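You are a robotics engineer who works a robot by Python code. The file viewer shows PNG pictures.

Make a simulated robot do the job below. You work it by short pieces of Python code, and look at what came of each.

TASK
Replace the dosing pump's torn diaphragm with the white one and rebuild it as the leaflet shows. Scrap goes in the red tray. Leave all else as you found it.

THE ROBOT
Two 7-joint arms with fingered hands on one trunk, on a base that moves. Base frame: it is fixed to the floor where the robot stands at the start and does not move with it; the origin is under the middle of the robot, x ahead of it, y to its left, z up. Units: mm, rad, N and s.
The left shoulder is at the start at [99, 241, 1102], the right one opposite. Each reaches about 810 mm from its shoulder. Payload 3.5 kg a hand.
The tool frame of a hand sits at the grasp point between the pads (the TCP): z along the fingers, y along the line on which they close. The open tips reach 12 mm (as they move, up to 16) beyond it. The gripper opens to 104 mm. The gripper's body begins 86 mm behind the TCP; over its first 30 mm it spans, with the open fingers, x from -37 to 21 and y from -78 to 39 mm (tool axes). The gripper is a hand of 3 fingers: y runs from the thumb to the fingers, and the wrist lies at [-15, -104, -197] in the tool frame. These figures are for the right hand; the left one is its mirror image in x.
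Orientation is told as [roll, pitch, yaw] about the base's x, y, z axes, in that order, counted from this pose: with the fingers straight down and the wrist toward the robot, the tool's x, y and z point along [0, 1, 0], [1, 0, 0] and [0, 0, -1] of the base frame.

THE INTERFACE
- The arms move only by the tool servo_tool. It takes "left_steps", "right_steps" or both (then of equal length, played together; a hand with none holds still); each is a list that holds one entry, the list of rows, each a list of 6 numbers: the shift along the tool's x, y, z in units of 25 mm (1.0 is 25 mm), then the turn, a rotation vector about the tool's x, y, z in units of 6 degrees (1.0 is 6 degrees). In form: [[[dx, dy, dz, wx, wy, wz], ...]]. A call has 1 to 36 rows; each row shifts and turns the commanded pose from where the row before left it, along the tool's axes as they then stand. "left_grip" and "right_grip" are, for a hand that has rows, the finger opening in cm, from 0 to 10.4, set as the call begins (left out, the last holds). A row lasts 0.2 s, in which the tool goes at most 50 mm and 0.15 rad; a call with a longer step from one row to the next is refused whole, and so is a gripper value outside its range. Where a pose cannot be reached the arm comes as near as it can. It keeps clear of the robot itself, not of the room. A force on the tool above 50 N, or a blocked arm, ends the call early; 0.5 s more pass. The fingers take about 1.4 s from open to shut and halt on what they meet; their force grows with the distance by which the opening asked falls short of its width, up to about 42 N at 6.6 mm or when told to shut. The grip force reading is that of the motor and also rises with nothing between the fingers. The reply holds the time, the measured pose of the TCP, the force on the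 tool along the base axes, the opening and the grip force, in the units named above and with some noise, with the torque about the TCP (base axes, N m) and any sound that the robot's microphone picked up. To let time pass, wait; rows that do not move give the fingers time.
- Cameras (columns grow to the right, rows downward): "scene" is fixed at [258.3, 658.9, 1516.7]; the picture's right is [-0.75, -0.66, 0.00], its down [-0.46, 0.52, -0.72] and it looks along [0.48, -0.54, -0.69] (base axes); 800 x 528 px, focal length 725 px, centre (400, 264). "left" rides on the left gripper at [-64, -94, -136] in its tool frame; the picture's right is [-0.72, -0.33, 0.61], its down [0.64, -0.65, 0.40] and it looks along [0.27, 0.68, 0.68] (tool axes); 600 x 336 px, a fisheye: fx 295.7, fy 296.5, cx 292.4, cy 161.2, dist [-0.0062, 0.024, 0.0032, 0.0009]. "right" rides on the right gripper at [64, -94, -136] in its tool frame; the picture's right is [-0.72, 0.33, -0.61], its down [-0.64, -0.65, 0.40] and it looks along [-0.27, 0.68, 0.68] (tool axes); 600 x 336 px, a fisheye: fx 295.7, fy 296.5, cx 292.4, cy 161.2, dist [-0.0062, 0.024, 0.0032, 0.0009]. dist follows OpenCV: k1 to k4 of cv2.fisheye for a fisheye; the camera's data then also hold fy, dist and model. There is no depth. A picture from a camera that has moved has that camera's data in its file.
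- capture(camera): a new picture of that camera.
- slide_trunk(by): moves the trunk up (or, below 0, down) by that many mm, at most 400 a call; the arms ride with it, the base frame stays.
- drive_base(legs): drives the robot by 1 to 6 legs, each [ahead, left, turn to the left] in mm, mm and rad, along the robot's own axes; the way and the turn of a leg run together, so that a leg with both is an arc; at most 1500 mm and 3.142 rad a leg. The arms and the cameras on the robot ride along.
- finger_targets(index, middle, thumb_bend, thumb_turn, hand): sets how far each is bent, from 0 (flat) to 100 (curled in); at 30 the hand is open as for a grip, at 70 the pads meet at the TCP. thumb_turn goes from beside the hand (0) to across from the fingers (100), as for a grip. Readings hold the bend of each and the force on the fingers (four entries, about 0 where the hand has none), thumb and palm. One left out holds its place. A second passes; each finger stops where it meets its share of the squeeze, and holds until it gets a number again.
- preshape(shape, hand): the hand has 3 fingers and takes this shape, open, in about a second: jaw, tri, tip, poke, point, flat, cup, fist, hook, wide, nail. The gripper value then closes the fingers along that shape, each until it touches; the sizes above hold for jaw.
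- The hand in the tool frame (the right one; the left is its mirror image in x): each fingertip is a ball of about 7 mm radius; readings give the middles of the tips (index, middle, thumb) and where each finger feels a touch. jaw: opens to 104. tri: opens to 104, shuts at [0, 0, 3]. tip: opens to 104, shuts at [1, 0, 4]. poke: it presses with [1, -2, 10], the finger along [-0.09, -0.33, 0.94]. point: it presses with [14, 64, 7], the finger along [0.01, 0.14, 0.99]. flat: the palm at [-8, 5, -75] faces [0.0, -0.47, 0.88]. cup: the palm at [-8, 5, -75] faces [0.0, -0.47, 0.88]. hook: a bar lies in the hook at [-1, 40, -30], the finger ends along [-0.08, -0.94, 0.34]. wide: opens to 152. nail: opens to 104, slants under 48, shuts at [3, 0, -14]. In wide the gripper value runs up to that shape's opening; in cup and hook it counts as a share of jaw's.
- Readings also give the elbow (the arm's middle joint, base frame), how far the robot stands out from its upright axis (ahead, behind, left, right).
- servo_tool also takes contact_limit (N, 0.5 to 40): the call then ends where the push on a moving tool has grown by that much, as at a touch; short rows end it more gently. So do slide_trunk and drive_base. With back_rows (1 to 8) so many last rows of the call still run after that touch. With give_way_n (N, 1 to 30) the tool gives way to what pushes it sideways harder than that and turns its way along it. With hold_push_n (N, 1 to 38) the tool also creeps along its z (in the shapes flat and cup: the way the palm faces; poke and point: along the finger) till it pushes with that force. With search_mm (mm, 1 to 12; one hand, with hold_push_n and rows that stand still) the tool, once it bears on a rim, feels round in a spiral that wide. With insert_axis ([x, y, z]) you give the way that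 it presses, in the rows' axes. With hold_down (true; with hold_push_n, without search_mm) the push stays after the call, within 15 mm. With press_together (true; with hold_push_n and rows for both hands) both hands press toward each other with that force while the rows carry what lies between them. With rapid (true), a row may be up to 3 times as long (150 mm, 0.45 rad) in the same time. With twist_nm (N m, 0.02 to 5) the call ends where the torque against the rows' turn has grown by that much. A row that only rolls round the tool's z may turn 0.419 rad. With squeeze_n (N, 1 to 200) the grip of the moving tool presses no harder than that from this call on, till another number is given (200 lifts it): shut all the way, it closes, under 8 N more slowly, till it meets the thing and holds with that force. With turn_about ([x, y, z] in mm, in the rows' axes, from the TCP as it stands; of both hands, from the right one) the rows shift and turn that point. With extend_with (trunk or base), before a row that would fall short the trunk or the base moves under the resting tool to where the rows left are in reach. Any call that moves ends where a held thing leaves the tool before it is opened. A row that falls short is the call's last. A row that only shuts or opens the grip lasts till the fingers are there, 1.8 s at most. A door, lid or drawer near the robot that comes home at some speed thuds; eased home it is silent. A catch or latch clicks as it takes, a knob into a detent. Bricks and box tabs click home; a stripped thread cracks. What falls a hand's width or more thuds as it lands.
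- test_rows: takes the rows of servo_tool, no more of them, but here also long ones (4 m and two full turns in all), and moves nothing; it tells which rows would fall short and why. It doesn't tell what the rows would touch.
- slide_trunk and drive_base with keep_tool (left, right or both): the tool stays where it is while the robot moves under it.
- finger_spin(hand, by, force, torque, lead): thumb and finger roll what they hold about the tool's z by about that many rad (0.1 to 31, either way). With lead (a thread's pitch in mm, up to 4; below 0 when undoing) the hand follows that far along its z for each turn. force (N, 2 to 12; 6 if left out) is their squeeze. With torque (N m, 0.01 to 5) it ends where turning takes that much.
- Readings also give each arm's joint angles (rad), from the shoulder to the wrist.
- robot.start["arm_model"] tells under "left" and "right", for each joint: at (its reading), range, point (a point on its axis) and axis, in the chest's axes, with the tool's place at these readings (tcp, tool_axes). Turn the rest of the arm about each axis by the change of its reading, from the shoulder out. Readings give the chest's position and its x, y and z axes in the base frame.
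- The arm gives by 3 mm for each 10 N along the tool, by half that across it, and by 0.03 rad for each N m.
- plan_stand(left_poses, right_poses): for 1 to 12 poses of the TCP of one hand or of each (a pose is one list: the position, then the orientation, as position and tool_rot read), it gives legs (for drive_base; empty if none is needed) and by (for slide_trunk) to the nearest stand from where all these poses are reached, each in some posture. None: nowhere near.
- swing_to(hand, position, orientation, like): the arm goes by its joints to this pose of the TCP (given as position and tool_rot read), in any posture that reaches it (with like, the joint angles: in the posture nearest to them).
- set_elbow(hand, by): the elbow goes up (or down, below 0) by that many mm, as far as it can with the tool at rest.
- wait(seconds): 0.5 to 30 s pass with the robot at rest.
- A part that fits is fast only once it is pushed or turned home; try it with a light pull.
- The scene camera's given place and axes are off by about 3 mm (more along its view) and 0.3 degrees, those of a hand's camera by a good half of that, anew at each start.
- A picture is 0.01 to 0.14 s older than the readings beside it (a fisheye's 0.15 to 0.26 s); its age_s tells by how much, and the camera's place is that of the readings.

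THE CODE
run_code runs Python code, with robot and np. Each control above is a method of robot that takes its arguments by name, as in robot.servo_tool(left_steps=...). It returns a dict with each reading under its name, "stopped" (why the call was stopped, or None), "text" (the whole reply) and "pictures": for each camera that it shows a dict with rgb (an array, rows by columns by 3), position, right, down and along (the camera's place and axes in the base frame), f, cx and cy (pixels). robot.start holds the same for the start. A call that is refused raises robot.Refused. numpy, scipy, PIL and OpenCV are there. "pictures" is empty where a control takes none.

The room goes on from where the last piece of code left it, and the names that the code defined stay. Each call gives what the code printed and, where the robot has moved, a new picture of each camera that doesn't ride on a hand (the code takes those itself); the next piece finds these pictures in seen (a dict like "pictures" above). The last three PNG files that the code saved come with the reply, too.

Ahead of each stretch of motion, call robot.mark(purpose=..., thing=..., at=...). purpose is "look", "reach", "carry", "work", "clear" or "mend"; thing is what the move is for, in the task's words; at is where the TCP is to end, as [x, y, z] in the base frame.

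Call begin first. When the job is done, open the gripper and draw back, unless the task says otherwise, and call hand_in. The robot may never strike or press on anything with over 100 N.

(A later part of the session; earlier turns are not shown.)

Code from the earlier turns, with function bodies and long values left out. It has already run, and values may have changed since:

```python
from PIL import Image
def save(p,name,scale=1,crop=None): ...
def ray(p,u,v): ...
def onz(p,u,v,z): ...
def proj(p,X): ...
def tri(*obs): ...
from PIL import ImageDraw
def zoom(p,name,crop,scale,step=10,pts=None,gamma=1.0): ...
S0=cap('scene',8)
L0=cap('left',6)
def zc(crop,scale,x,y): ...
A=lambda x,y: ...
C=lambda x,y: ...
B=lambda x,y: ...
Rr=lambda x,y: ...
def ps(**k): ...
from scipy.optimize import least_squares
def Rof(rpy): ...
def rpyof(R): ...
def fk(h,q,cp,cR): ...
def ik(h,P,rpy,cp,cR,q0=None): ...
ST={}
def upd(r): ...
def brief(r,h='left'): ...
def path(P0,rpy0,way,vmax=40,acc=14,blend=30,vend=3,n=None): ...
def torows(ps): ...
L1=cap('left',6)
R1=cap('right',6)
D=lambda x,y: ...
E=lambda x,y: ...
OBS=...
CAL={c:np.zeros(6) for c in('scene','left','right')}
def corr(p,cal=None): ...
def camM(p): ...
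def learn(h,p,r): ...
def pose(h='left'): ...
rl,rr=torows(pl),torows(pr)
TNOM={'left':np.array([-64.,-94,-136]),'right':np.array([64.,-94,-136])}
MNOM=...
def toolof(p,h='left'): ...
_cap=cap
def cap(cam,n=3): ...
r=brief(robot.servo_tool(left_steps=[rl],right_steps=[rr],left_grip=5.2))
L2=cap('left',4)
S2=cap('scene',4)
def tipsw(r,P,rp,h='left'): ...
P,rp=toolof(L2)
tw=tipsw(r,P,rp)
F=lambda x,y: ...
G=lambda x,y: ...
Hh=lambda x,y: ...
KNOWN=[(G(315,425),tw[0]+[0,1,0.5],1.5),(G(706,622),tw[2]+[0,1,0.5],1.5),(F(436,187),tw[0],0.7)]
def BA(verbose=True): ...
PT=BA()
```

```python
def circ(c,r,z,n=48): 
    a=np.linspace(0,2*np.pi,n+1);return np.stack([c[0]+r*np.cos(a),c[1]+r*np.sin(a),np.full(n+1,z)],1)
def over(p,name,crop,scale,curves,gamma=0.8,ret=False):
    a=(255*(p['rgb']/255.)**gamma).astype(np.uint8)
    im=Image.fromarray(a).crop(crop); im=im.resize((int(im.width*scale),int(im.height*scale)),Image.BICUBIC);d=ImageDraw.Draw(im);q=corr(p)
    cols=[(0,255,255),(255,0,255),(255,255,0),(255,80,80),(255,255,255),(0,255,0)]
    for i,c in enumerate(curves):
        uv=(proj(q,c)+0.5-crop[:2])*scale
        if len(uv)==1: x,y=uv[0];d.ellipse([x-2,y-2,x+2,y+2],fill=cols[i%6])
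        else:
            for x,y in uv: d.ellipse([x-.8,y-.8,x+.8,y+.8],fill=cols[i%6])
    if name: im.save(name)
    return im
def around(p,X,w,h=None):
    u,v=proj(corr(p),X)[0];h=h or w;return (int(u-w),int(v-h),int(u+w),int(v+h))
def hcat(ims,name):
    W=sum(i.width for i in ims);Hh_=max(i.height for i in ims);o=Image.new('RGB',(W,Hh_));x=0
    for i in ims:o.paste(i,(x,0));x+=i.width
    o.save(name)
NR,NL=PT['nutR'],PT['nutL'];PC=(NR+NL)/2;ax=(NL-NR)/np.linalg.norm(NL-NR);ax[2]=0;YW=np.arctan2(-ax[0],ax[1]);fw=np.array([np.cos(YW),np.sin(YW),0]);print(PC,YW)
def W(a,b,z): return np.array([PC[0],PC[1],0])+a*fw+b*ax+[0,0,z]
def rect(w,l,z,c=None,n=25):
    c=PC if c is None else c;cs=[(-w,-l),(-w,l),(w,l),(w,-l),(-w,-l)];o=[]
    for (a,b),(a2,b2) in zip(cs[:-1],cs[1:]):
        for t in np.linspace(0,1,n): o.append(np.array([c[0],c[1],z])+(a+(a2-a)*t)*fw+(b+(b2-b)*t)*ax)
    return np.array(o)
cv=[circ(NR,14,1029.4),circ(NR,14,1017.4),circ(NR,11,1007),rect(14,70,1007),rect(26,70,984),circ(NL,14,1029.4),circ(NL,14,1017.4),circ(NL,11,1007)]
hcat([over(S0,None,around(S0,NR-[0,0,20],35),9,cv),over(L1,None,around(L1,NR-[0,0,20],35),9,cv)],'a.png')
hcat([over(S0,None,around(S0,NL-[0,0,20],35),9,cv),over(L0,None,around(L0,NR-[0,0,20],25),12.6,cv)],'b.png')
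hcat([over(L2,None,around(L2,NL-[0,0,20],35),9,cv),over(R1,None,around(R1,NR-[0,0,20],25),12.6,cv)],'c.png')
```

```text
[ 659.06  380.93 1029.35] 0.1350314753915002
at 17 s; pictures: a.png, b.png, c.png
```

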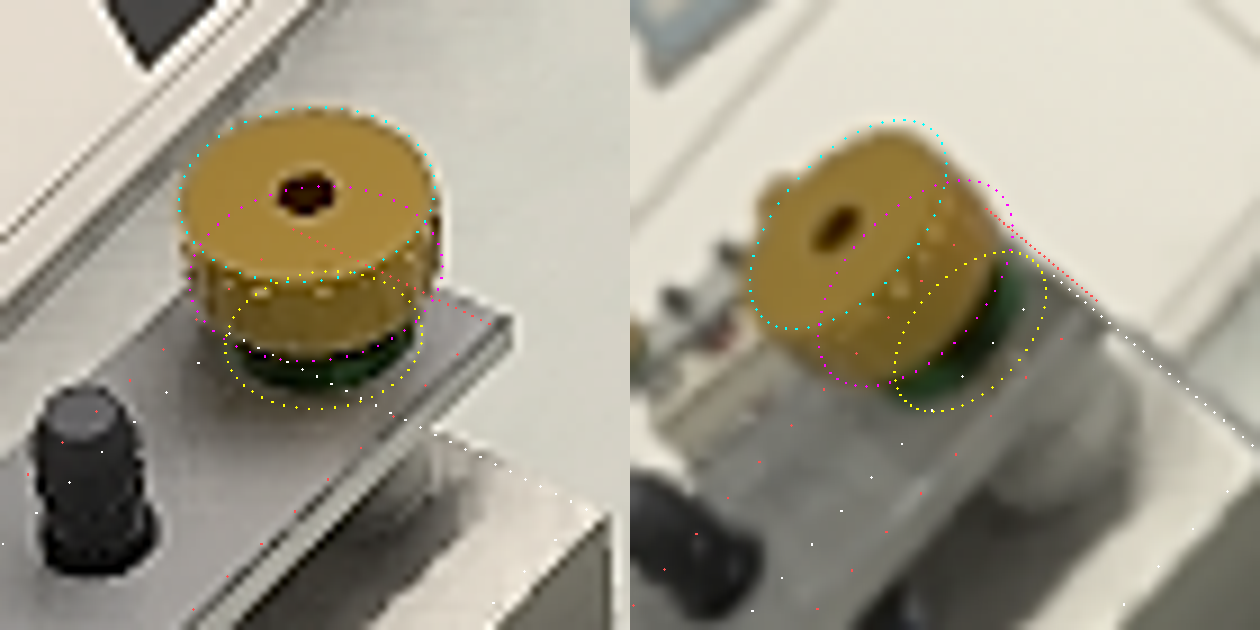

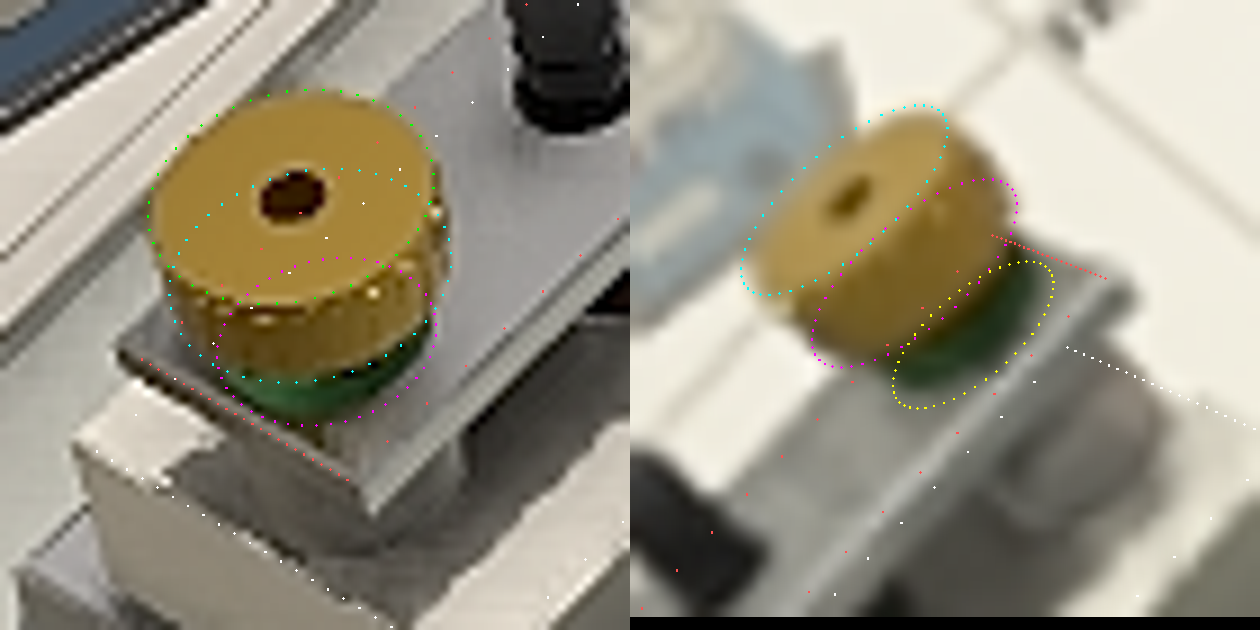

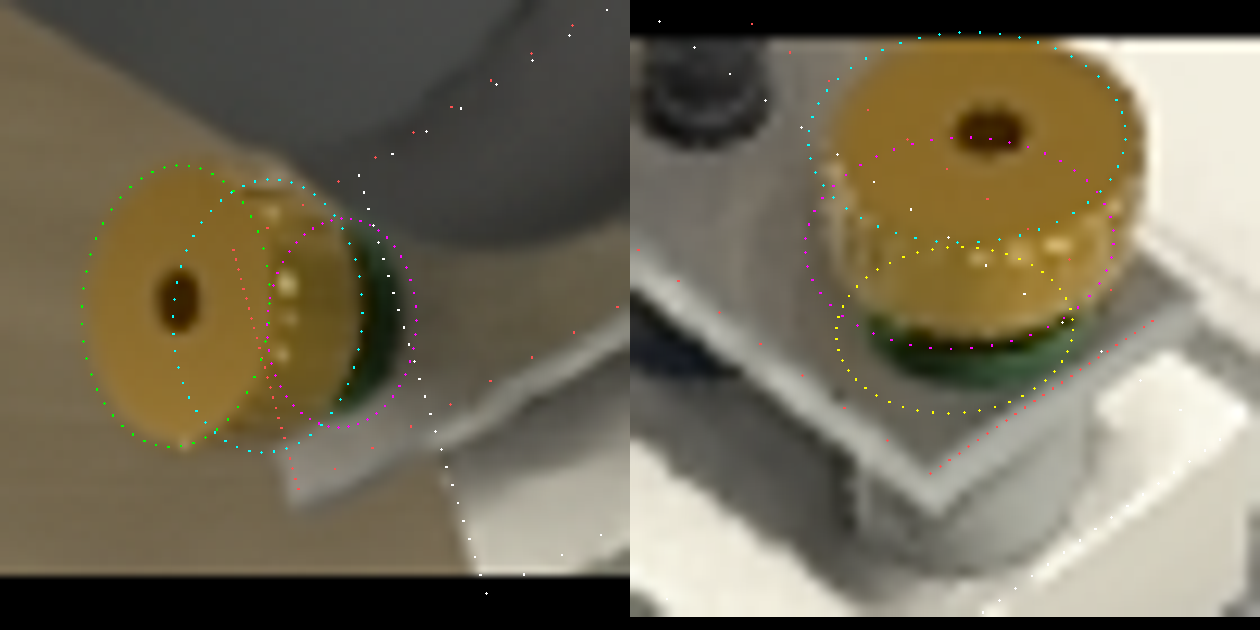

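```python
CUR={}
def move(way,grip=None,start=None,h='left',vmax=35,acc=12,blend=30,vend=3,n=None,still=0,**kw):
    P,rp=start if start is not None else pose(h)
    rows=torows(path(P,rp,way,vmax=vmax,acc=acc,blend=blend,vend=vend,n=n))+[[0]*6]*still
    a={h+'_steps':[[[float(x) for x in r_] for r_ in rows]]}
    if grip is not None: a[h+'_grip']=grip
    r=robot.servo_tool(**a,**kw); brief(r,h); Pc,rc=pose(h); print('    rows',len(rows),'camP',Pc.round(1),rc.round(4).tolist()); return r
def rel(d,**k):
    P,rp=pose(); return move([(P+np.array(d,float),None)],start=(P,rp),**k)
X=onz(corr(L2),*F(660,416)[1:],1029.4);print(X)
robot.mark(purpose='reach',thing='right thumb nut',at=[666,324,1027])
r=move([((X[0]+0.5,X[1],1027),(0,0,YW))],grip=4.2,vmax=12,acc=5)
L3=cap('left');S3=cap('scene');P,rp=toolof(L3);tw=tipsw(r,P,rp)
cv=[circ(NR,14,1029.4),circ(NR,14,1017.4),tw[:1],tw[2:],P[None]]
hcat([over(L3,None,around(L3,P,70),5,cv),over(S3,None,around(S3,P,50),7,cv)],'a.png')
```

```text
[ 667.45  322.95 1029.4 ]
t 18.0 stop: None | P [667.4, 325.5, 1026.6] rot [0.005, -0.007, 0.139] F [0.2, 0.6, 0.5] T [0.02, 0.0, 0.02] gap 37.9 gf 0.1 
    tips [[0.9, 28.2, 3.3], [9.4, -4.0, -47.2], [0.2, -29.1, 3.3]] ff [0.1, 0.0, 0.0, 0.0, 0.0, 0.0]
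    > left joints allow a turn about the tool's z of: [2.269, -1.92]
    rows 5 camP [ 667.7  323.9 1025.2] [0.0031, -0.0049, 0.1367]
at 18 s; pictures: scene, a.png
```

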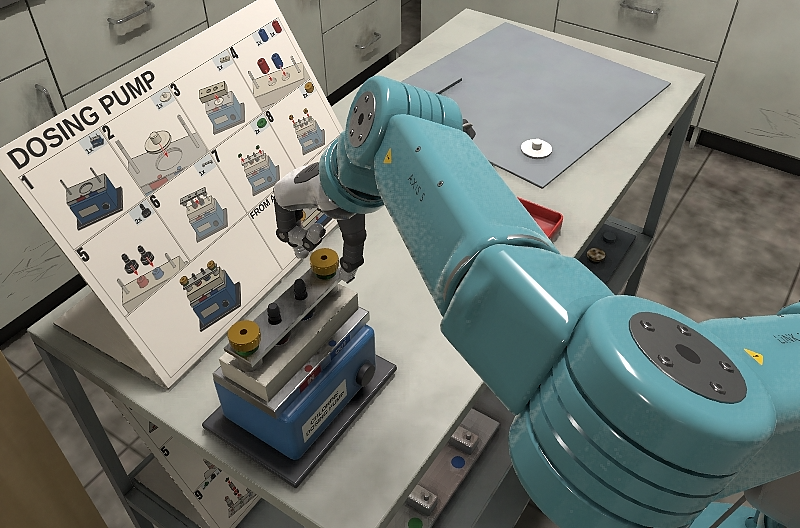

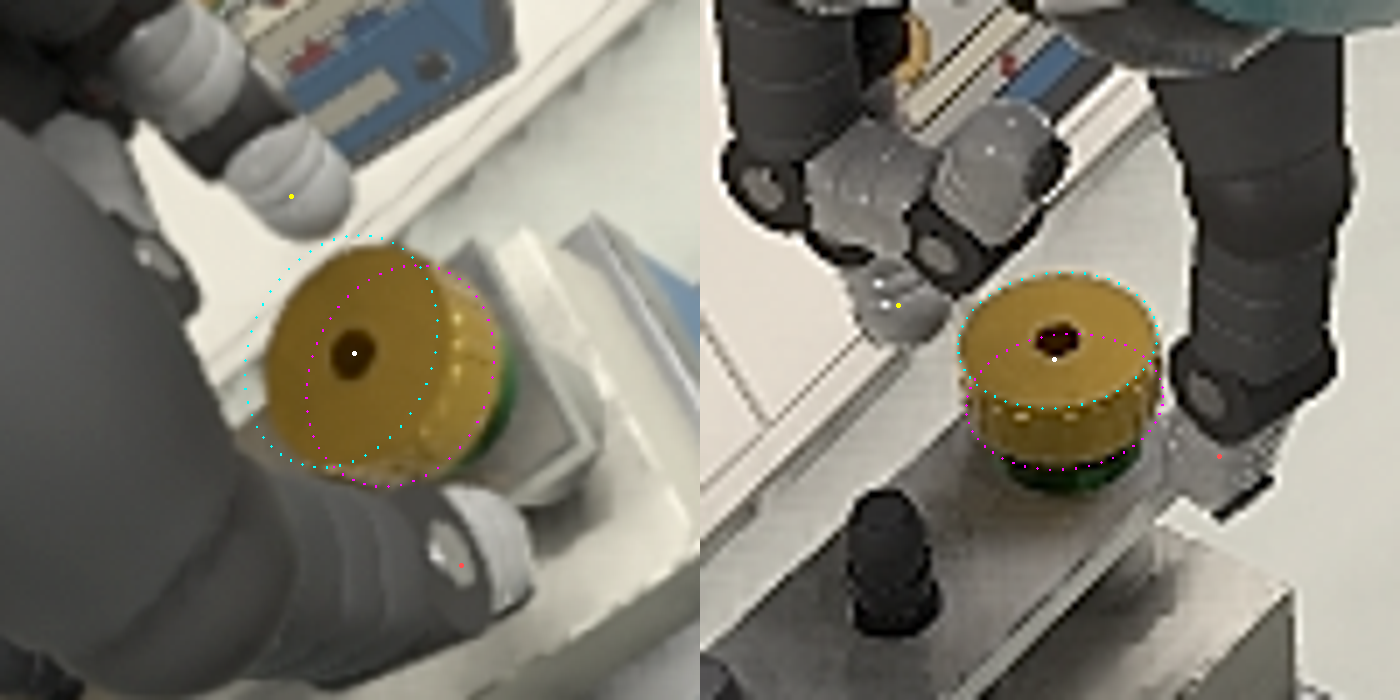

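```python
robot.mark(purpose='work',thing='unscrew the right thumb nut',at=[666,324,1036])
r=rel(-0.8*fw-1.2*ax+[0,0,0.8],grip=3.2,n=2)
r=brief(robot.finger_spin(hand='left',by=-6.3,force=8,lead=-1.5))
L4=cap('left');S4=cap('scene');P,rp=toolof(L4);tw=tipsw(r,P,rp);print(P,rp)
cv=[circ(NR,14,1029.4),circ(NR,14,1017.4),tw[:1],tw[2:],P[None]]
hcat([over(L4,None,around(L4,P,70),5,cv),over(S4,None,around(S4,P,50),7,cv)],'a.png')
```

```text
t 19.4 stop: None | P [667.5, 324.7, 1026.9] rot [0.005, -0.007, 0.139] F [0.7, 0.0, -0.2] T [0.0, -0.02, -0.02] gap 33.6 gf 0.2 
    tips [[0.1, 23.4, 4.3], [9.4, -4.0, -47.2], [0.5, -24.7, 2.8]] ff [0.1, 0.1, 0.0, 0.0, 0.0, 0.0]
    > left joints allow a turn about the tool's z of: [2.269, -1.92]
    rows 2 camP [ 667.1  323.9 1027.6] [0.0021, -0.0034, 0.1374]
t 53.1 stop: None | P [666.2, 326.2, 1029.4] rot [0.001, 0.0, 0.149] F [0.1, 0.5, 0.1] T [0.02, -0.05, 0.01] gap 32.0 gf 0.1 
    tips [[0.0, 23.1, 3.3], [9.4, -4.0, -47.2], [0.5, -24.7, 2.8]] ff [0.0, 0.0, 0.1, 0.0, 0.0, 0.0]
    > left_mean force: [0.07, -0.36, -0.2]
    > right_mean force: [-0.2, 0.01, -0.04]
    > fingers rolled: -6.301
    > strokes: 4
[ 665.26  323.59 1029.55] [ 0.   -0.    0.15]
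at 53 s; pictures: scene, a.png
```

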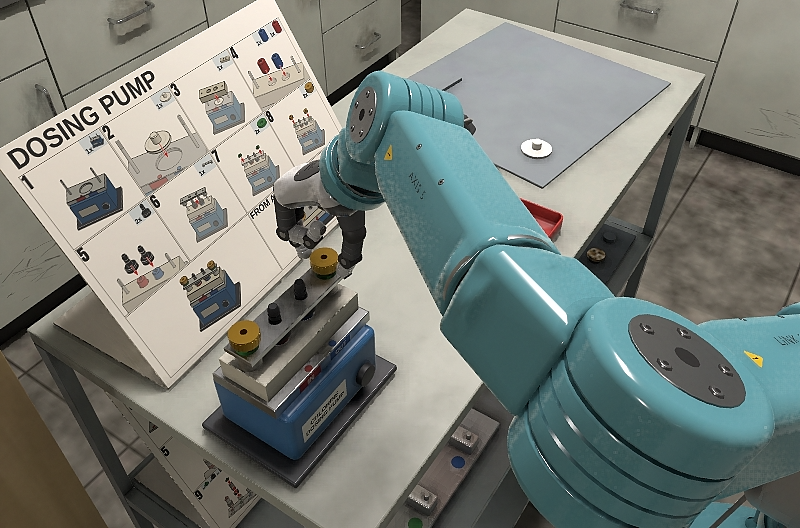

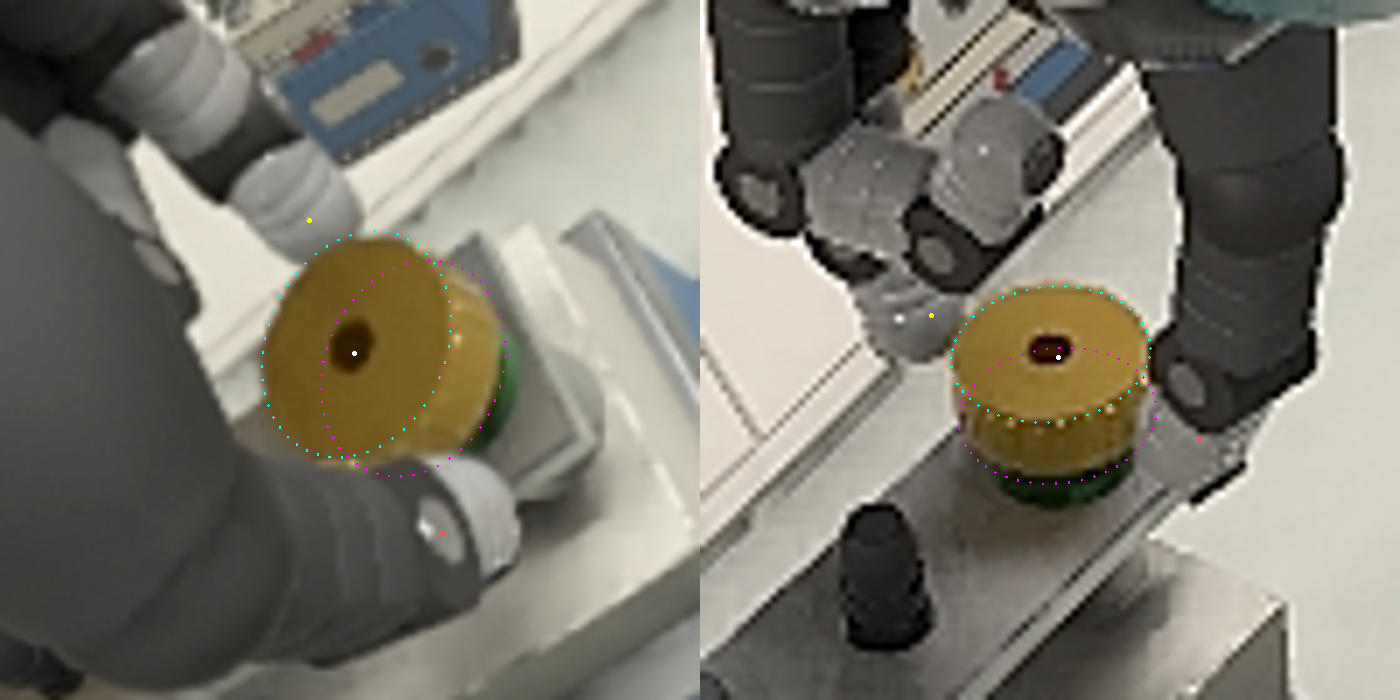

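```python
def darkc(p,u,v,w=5):
    u0,v0=int(round(u)),int(round(v));a=p['rgb'][v0-w:v0+w+1,u0-w:u0+w+1].astype(float)[...,0]
    bg=np.percentile(a,80);m=np.clip(bg*0.9-a,0,None);yy,xx=np.mgrid[-w:w+1,-w:w+1]
    return np.array([u0+(m*xx).sum()/m.sum(),v0+(m*yy).sum()/m.sum()])
for s in (S0,S2,S3,S4): print(darkc(s,323.4,256.5),darkc(s,243,331.3))
print(proj(corr(S0),[NR,NR+[0,0,1]]))
print(r['text'])
def zimg(p,crop,scale,gamma=0.8): return over(p,None,crop,scale,[],gamma)
hcat([zimg(S3,(300,235,350,290),13),zimg(S4,(300,235,350,290),13)],'a.png')
```

```text
[323.58 257.14] [243.05 331.45]
[323.57 257.14] [243.06 331.46]
[323.43 257.26] [243.05 331.45]
[323.36 256.57] [243.05 331.44]
[[323.61 257.02]
 [323.52 256.28]]
t: 53.1
left_position: [666.2, 326.2, 1029.4]
left_tool_rot: [0.001, 0.0, 0.149]
left_wrist_force: [0.1, 0.5, 0.1]
left_mean force: [0.07, -0.36, -0.2]
left_ft_torque: [0.02, -0.05, 0.01]
left_finger_gap: 32.0
left_finger_force: 0.1
left_shape: tip
left_bend: [56.0, 93.0, 57.0, 100.0]
left_finger forces: [0.0, 0.0, 0.1, 0.0, 0.0, 0.0]
left_fingertips: [[0.0, 23.1, 3.3], [9.4, -4.0, -47.2], [0.5, -24.7, 2.8]]
left_joint angles: [-0.161, 2.046, 0.522, 1.915, 1.548, -1.035, 0.84]
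left_elbow: [311.5, 447.5, 1231.3]
right_position: [531.1, -409.9, 1109.2]
right_tool_rot: [0.001, 0.0, -0.003]
right_wrist_force: [0.5, 0.4, 0.8]
right_mean force: [-0.2, 0.01, -0.04]
right_ft_torque: [-0.01, -0.03, -0.01]
right_finger_gap: 103.8
right_finger_force: 0.1
right_shape: jaw
right_bend: [30.0, 30.0, 30.0, 97.0]
right_finger forces: [0.0, 0.0, 0.1, 0.0, 0.0, 0.0]
right_fingertips: [[5.0, 57.0, 2.7], [-10.3, 59.3, 4.8], [0.3, -58.8, 2.0]]
right_joint angles: [2.264, 1.45, -1.216, 2.206, -1.48, 1.728, -2.382]
right_elbow: [278.4, -595.2, 1138.0]
trunk travel left (down, up): [-200.0, 554.0]
robot x, y, heading: [128.3, -54.0, -0.002]
stands out: [585.0, 240.0, 578.0, 603.0]
chest position: [208.4, -55.0, 1105.2]
chest axes: [[0.9752, -0.0033, -0.2214], [0.0034, 1.0, 0.0], [0.2214, -0.0008, 0.9752]]
fingers rolled: -6.301
strokes: 4
at 53 s; pictures: a.png
```

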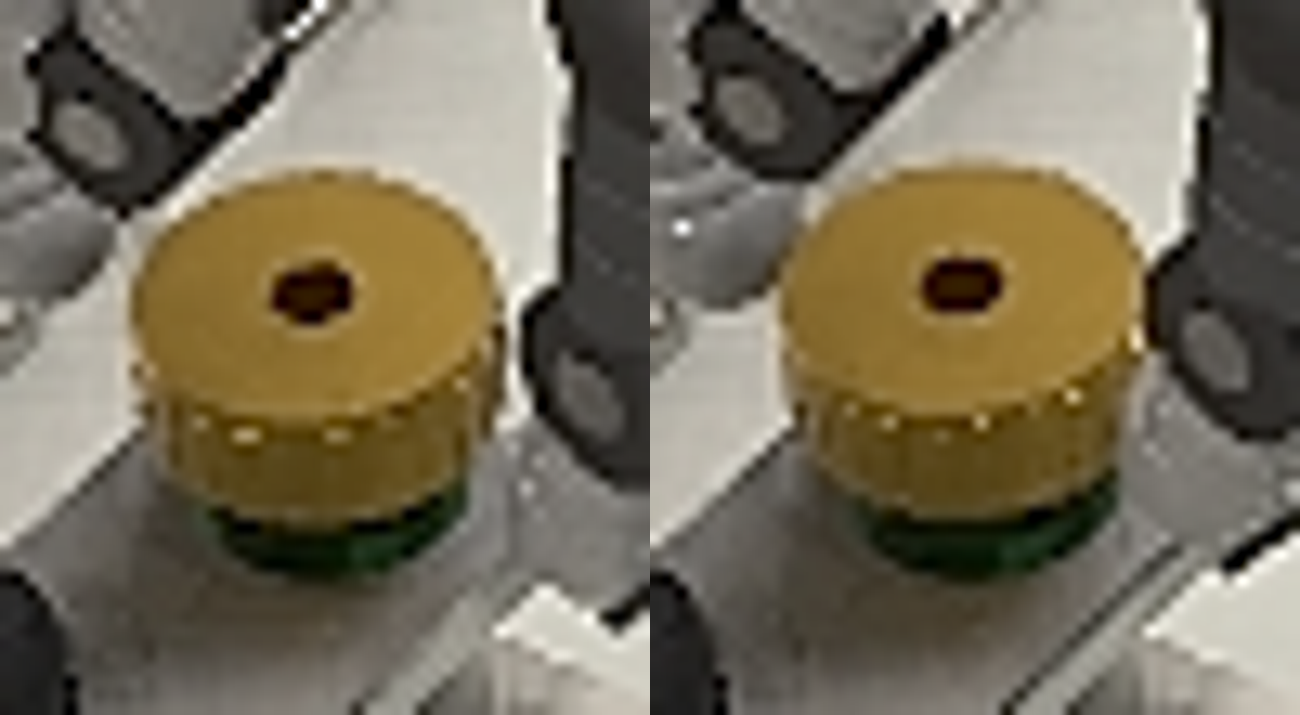

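```python
import time
t0=time.time()
r=brief(robot.finger_spin(hand='left',by=-31,force=8,lead=-0.8))
print(time.time()-t0)
def look(cvs=(),name='a.png',w=70,ws=50,dz=0):
    global Lp,Sp
    Lp=cap('left');Sp=cap('scene');P,rp=toolof(Lp);tw=tipsw(ST,P,rp);print('camP',P.round(1),rp.round(4).tolist())
    cv=list(cvs)+[tw[:1],tw[2:],P[None]];c=P+[0,0,dz]
    hcat([over(Lp,None,around(Lp,c,w),350/w,cv),over(Sp,None,around(Sp,c,ws),350/ws,cv)],name)
    return P,rp
look([circ(NR,14,1035),circ(NR,14,1023)])
print(darkc(Sp,323,253))
```

```text
t 128.3 stop: None | P [665.9, 327.7, 1034.4] rot [0.004, -0.003, 1.719] F [1.0, 0.4, 1.3] T [0.04, 0.03, 0.02] gap 31.6 gf 0.2 
    tips [[-0.1, 24.7, 4.3], [8.0, -3.5, -47.6], [0.5, -24.7, 2.8]] ff [0.0, 0.1, 0.0, 0.1, 0.0, 0.1]
    > left_mean force: [-0.32, 0.02, 0.12]
    > right_mean force: [0.06, 0.26, 0.06]
    > fingers rolled: -17.279
    > strokes: 7
99.19944357872009
camP [ 665.7  326.7 1034.6] [0.0009, -0.0026, 1.7196]
[322.52 253.59]
at 128 s; pictures: scene, a.png
```

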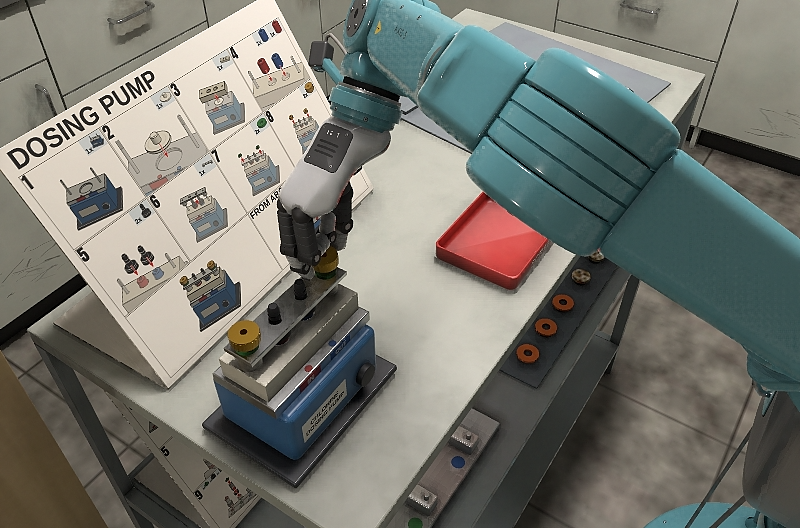

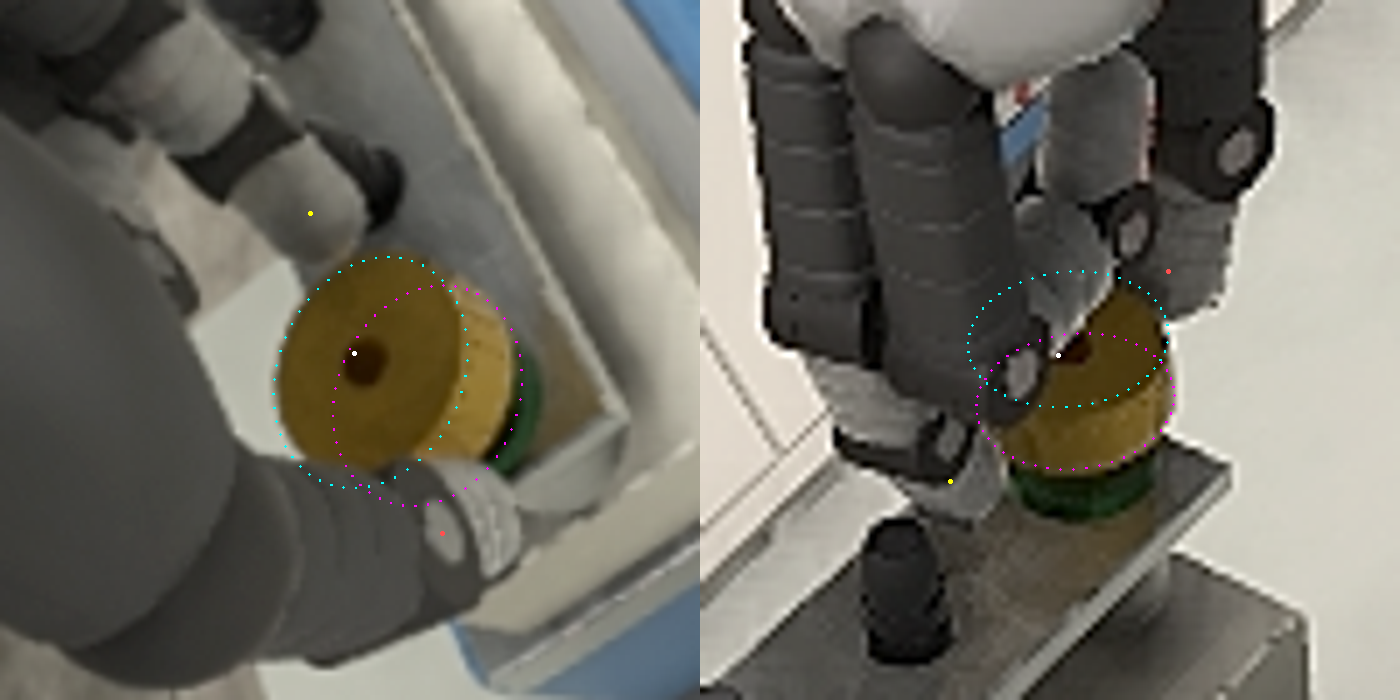

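```python
print(r['text']); print({k:v for k,v in r.items() if k not in ST or not k.startswith(('left','right'))}.keys())
print(r['stopped'])
hcat([zimg(S3,(300,235,350,290),13),zimg(Sp,(300,235,350,290),13)],'a.png')
save(Lp,'b.png',2)
L5,S5=Lp,Sp
```

```text
t: 128.3
left_position: [665.9, 327.7, 1034.4]
left_tool_rot: [0.004, -0.003, 1.719]
left_wrist_force: [1.0, 0.4, 1.3]
left_mean force: [-0.32, 0.02, 0.12]
left_ft_torque: [0.04, 0.03, 0.02]
left_finger_gap: 31.6
left_finger_force: 0.2
left_shape: tip
left_bend: [56.0, 93.0, 57.0, 100.0]
left_finger forces: [0.0, 0.1, 0.0, 0.1, 0.0, 0.1]
left_fingertips: [[-0.1, 24.7, 4.3], [8.0, -3.5, -47.6], [0.5, -24.7, 2.8]]
left_joint angles: [-0.503, 2.539, 0.672, 1.529, 1.772, -1.759, 2.26]
left_elbow: [418.9, 342.6, 1278.2]
right_position: [530.7, -410.0, 1109.0]
right_tool_rot: [0.001, 0.0, -0.003]
right_wrist_force: [0.3, -0.2, -0.5]
right_mean force: [0.06, 0.26, 0.06]
right_ft_torque: [0.0, 0.02, 0.01]
right_finger_gap: 103.8
right_finger_force: 0.0
right_shape: jaw
right_bend: [30.0, 30.0, 30.0, 97.0]
right_finger forces: [0.0, 0.0, 0.0, 0.0, 0.0, 0.0]
right_fingertips: [[5.0, 57.0, 2.7], [-10.3, 59.3, 4.8], [0.3, -58.8, 2.0]]
right_joint angles: [2.267, 1.45, -1.213, 2.204, -1.478, 1.731, -2.382]
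right_elbow: [278.0, -593.0, 1137.3]
trunk travel left (down, up): [-198.0, 557.0]
robot x, y, heading: [128.3, -54.0, -0.002]
stands out: [636.0, 240.0, 474.0, 603.0]
chest position: [209.0, -55.5, 1105.7]
chest axes: [[0.9747, -0.0033, -0.2233], [0.0034, 1.0, 0.0], [0.2233, -0.0008, 0.9747]]
fingers rolled: -17.279
strokes: 7
dict_keys(['stopped', 'text', 't', 'trunk travel left (down, up)', 'robot x, y, heading', 'stands out', 'chest position', 'chest axes', 'fingers rolled', 'strokes', 'pictures'])
None
at 128 s; pictures: a.png, b.png
```

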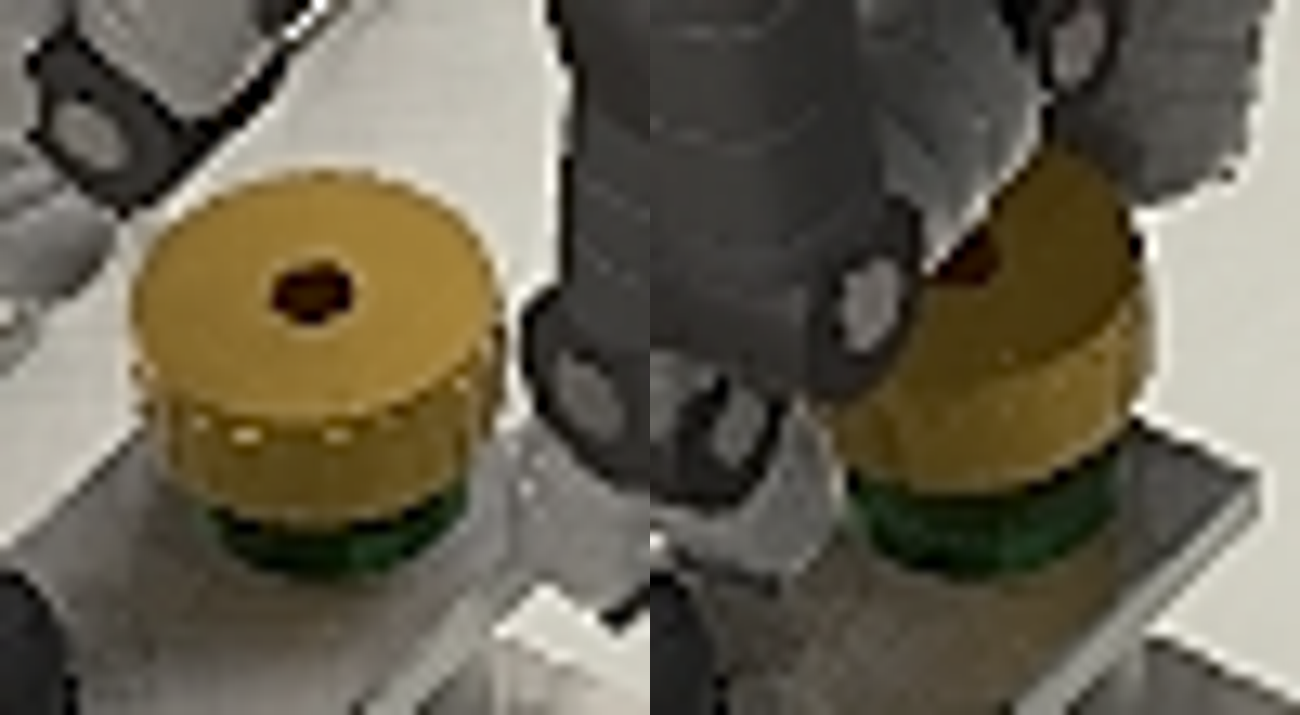

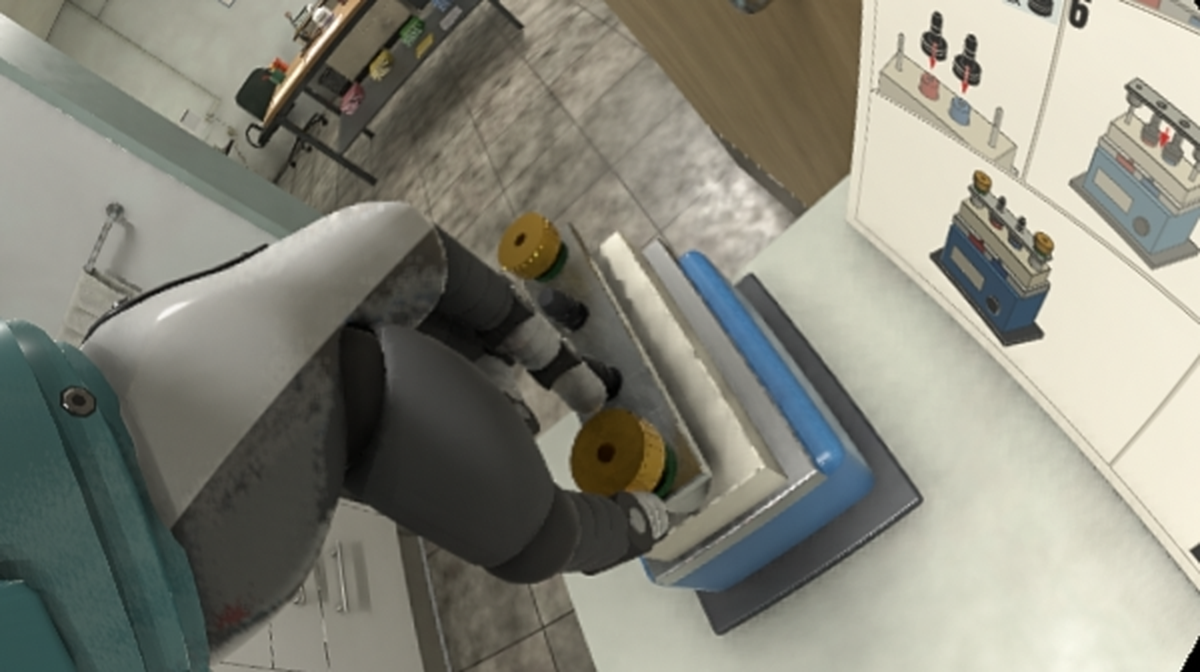

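```python
zoom(L5,'a.png',(230,90,480,330),5)
zoom(L3,'b.png',(180,130,480,336),4.5)
```

```text
at 128 s; pictures: a.png, b.png
```

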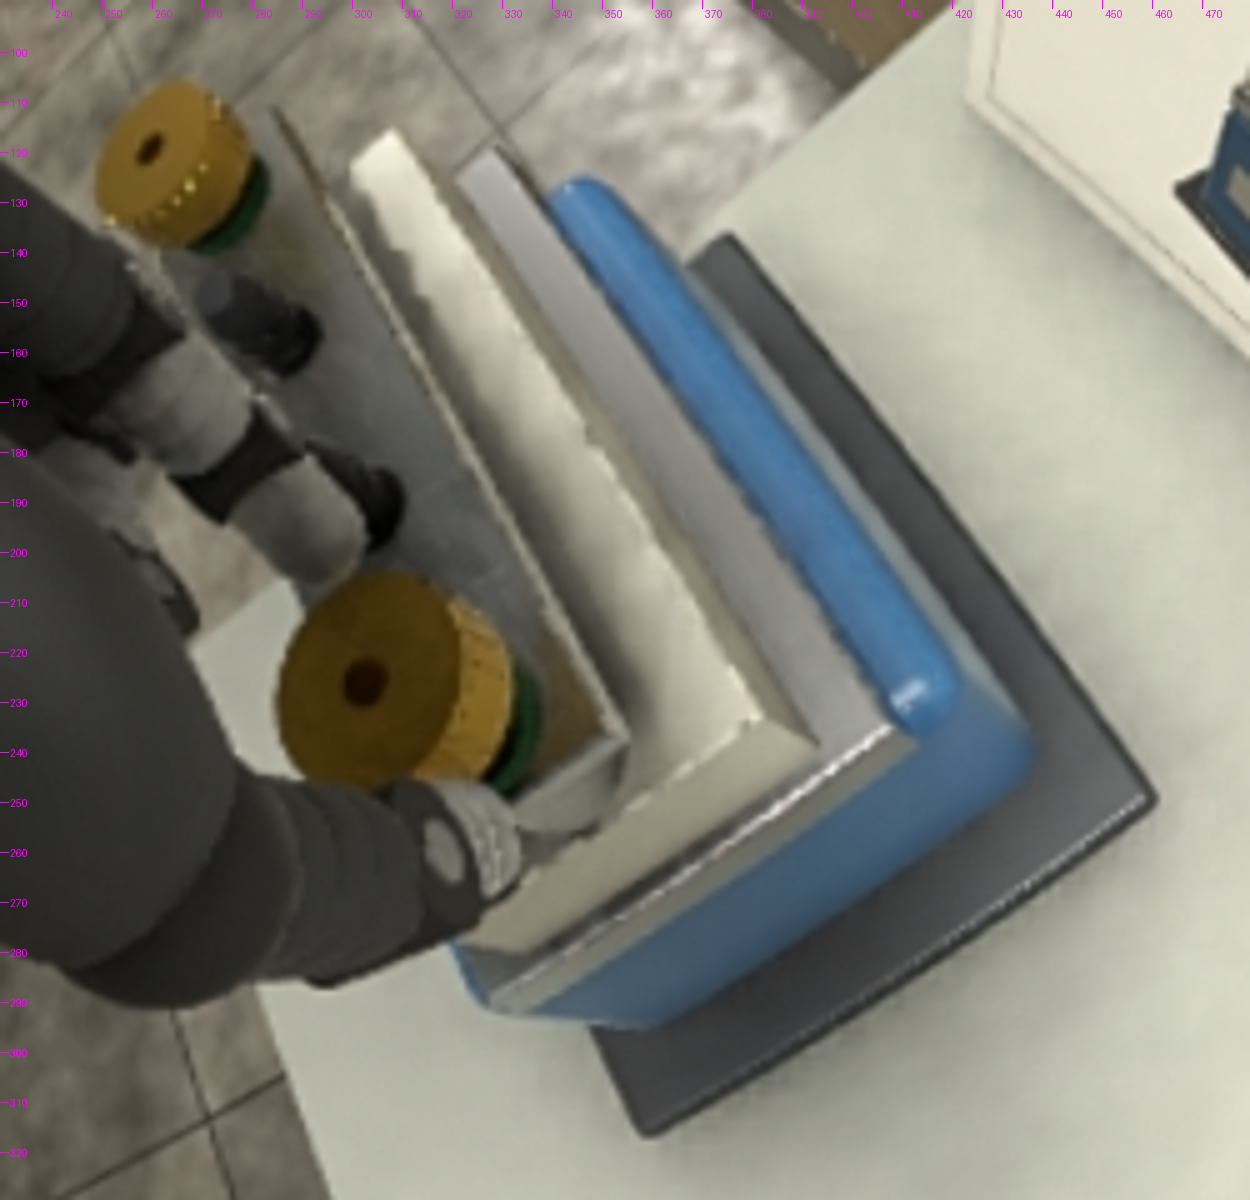

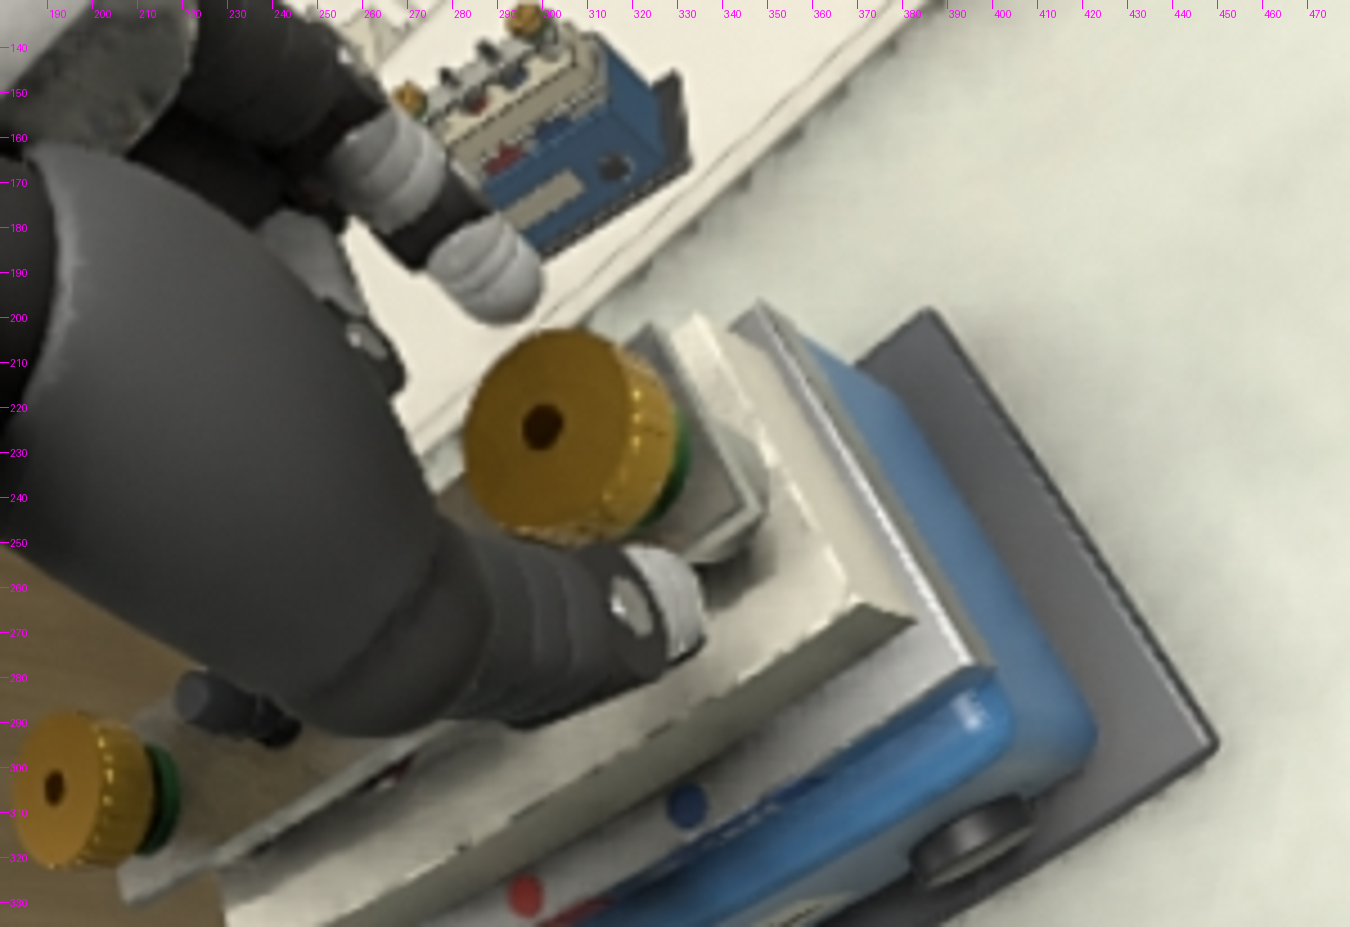

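```python
I5=lambda x,y:(L5,*zc((230,90),5,x,y)); I3=lambda x,y:(L3,*zc((180,130),4.5,x,y))
OBS['nutL']+=[I5(151,148),I3(54,787)];OBS['nutR']+=[I3(542,426)];OBS['red']+=[I3(525,895)];OBS['blue']+=[I3(686,805)]
OBS['baseBR']+=[I5(1150,795),I3(930,310)];OBS['baseFR']+=[I5(650,1130),I3(1213,742)];OBS['headFR']+=[I3(861,602)];OBS['plateFR']+=[I3(977,665),I5(490,1003)]
OBS['nozL']+=[I3(194,697),I5(217,297)]
OBS['headBR']=[I5(757,717),I3(695,313)]
OBS['headBL']=[I5(393,128),A(199,614)]; del OBS['headBL']
OBS['plateBR']=[I5(895,724),I3(760,298)]
OBS['barBR']=[I5(621,731),I3(650,324)]
OBS['barFR']=[A(783,207),C(693,130),I3(752,510),F(850,480)]
OBS['barBL']=[I5(274,106),A(170,597)]
OBS['barFL']=[A(307,672),I3(126,898),F(203,886)]
OBS['headFL']=[A(379,783),C(352,677)]
OBS['baseBL']=[I5(730,233),A(62,972)]
OBS['fa4']=OBS['fa4'][:3]
PT=BA()
for z in (1032,1033,1034): print(onz(corr(L5),*I5(365,682)[1:],z))
```

```text
scene [-1.06 -1.57 -0.38] [-0.01 -0.55  0.31]
left [ 1.83 -2.71  0.1 ] [-0.09  0.05 -0.04]
right [ 0.77  1.56 -3.9 ] [-0.13 -0.08  0.03]
views [[-0.4, -0.1, 0.2], [-0.2, 1.2, 0.7], [0.5, 0.8, -0.5], [-1.7, -0.5, -1.2], [1.0, -0.6, 0.6], [-0.5, 0.9, 0.1], [0.8, -0.5, -0.8]]
nutL [ 650.2  438.5 1029.6] [0.1, 0.5, 0.2, 0.3, 0.5]
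nutR [ 665.9  323.9 1029.5] [0.1, 0.1, 0.2, 1.0, 0.1, 0.2]
nozL [ 655.4  399.4 1028.1] [0.6, 0.3, 0.2, 0.2]
nozR [ 661.1  361.6 1027.2] [0.6, 0.5, 0.3]
red [622.  395.4 959.9] [0.3, 0.2, 0.5, 0.2, 0.2, 0.2]
blue [627.3 357.8 959.7] [0.1, 0.1, 0.1, 0.2, 0.9, 0.4, 0.3]
baseFL [585.5 459.2 867.7] [0.3, 0.4, 0.8, 0.3]
baseFR [608.6 285.5 870.1] [0.5, 1.0, 0.8, 0.6, 0.8, 0.1, 0.4, 0.6]
baseBR [732.8 302.9 870.4] [0.5, 0.3, 0.6, 0.2, 0.5, 0.2]
headFR [639.5 307.5 984.3] [0.4, 0.4, 0.9, 0.1, 0.7, 0.1, 0.1]
plateFR [629.3 302.2 959.4] [0.8, 1.2, 0.5, 0.5, 0.6, 0.7, 0.3]
trayBL [695.3 107.8 881.7] [0.7, 0.3, 0.7, 0.1, 0.3]
trayBR [713.8 -30.  882.7] [0.1, 0.4, 0.3]
trayFR [604.6 -47.3 880.5] [0.3, 0.4, 0.3, 0.5]
trayFL [583.5  94.5 883.2] [0.2, 0.6, 0.6, 2.1]
leaf [854.1  63.8 865.1] [0.7, 0.5, 1.0]
fa1 [832.2 214.9 874.8] [0.3, 0.1, 0.4, 0.2, 0.1, 0.4]
fa2 [851.4 123.  871.6] [0.3, 0.3, 0.4, 0.3]
fa3 [884.1 129.1 931.7] [0.1, 0.5, 0.5]
fa4 [868.9 220.8 929.8] [0.1, 0.1, 0.1]
headBR [695.8 315.4 986.4] [0.2, 0.2]
plateBR [707.8 313.4 959.9] [0.4, 0.4]
barBR [ 684.8  314.1 1007.8] [0.2, 0.2]
barFR [ 651.4  308.7 1008. ] [0.4, 0.4, 1.1, 1.0]
barBL [ 664.4  454.1 1008.2] [0.2, 0.2]
barFL [ 633.1  448.9 1008.2] [1.0, 0.6, 0.4]
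headFL [618.7 447.5 986. ] [0.1, 0.1]
baseBL [709.1 477.6 870.4] [0.6, 0.5]
known [[0.4, -0.2], [0.1, -3.8], [0.4, -0.5]]
[ 664.91  326.11 1032.  ]
[ 665.49  325.52 1033.  ]
[ 666.08  324.93 1034.  ]
at 128 s; pictures: none, as the robot has not moved
```

```python
NR=PT['nutR'].copy();NL=PT['nutL'].copy();PC=np.array([658.1,381.3,0]);YW=0.136
fw=np.array([np.cos(YW),np.sin(YW),0]);ax=np.array([-np.sin(YW),np.cos(YW),0])
r=move([((666.3,324.0,1031),(0,0,YW))],vmax=48,acc=25,vend=6)
look([circ(NR,14,1033.2),circ(NR,14,1021.2)])
print(darkc(Sp,323,254.5))
```

```text
t 131.2 stop: None | P [667.1, 323.2, 1031.4] rot [0.001, 0.003, 0.137] F [0.7, 0.3, -0.3] T [-0.04, 0.0, 0.01] gap 31.6 gf 0.0 
    tips [[-0.1, 24.7, 4.3], [8.0, -3.5, -47.6], [0.5, -24.7, 2.8]] ff [0.0, 0.0, 0.1, 0.0, 0.1, 0.1]
    > left joints allow a turn about the tool's z of: [2.269, -1.92]
    rows 13 camP [ 666.8  321.7 1030.8] [0.001, 0.0057, 0.1368]
camP [ 666.8  321.7 1030.8] [0.001, 0.0057, 0.1368]
[323.18 254.56]
at 131 s; pictures: scene, a.png
```

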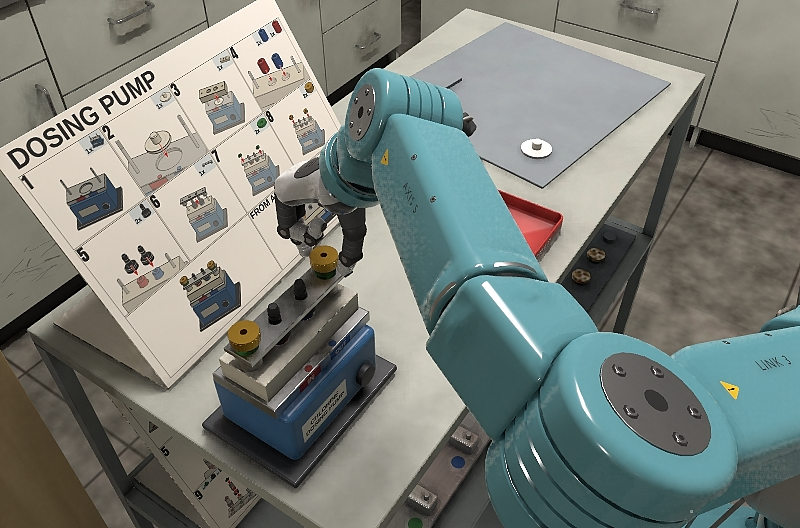

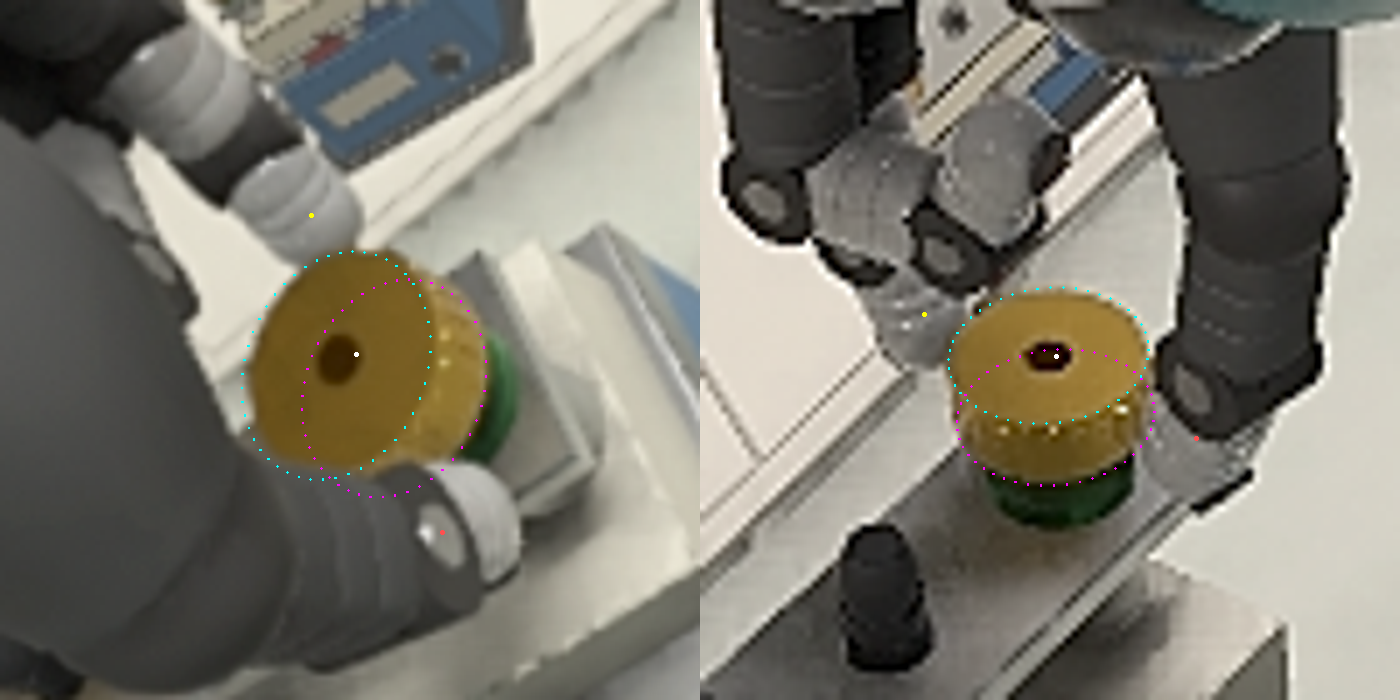

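```python
r=brief(robot.finger_spin(hand='left',by=-31,force=8,lead=-0.7))
look([circ(NR,14,1036),circ(NR,14,1024)])
print(darkc(Sp,323,252.5))
```

```text
t 150.7 stop: it has come off its thread and is still held | P [665.9, 325.9, 1036.6] rot [0.0, 0.005, 1.707] F [0.4, 0.7, -0.9] T [0.0, 0.0, -0.01] gap 24.3 gf 7.8 
    tips [[0.5, 18.5, 3.2], [9.4, -3.1, -57.6], [-0.5, -18.7, 3.1]] ff [7.2, 0.1, 0.1, 0.0, 7.3, 0.0]
    > left_touch: [[-0.5, 12.9, 3.1], -, [-1.0, -14.4, 3.3]]
    > fingers rolled: -4.712
    > strokes: 3
    > stopped: it has come off its thread and is still held
camP [ 666.   325.3 1036.1] [-0.0014, 0.0047, 1.7044]
[321.13 251.56]
at 151 s; pictures: scene, a.png
```

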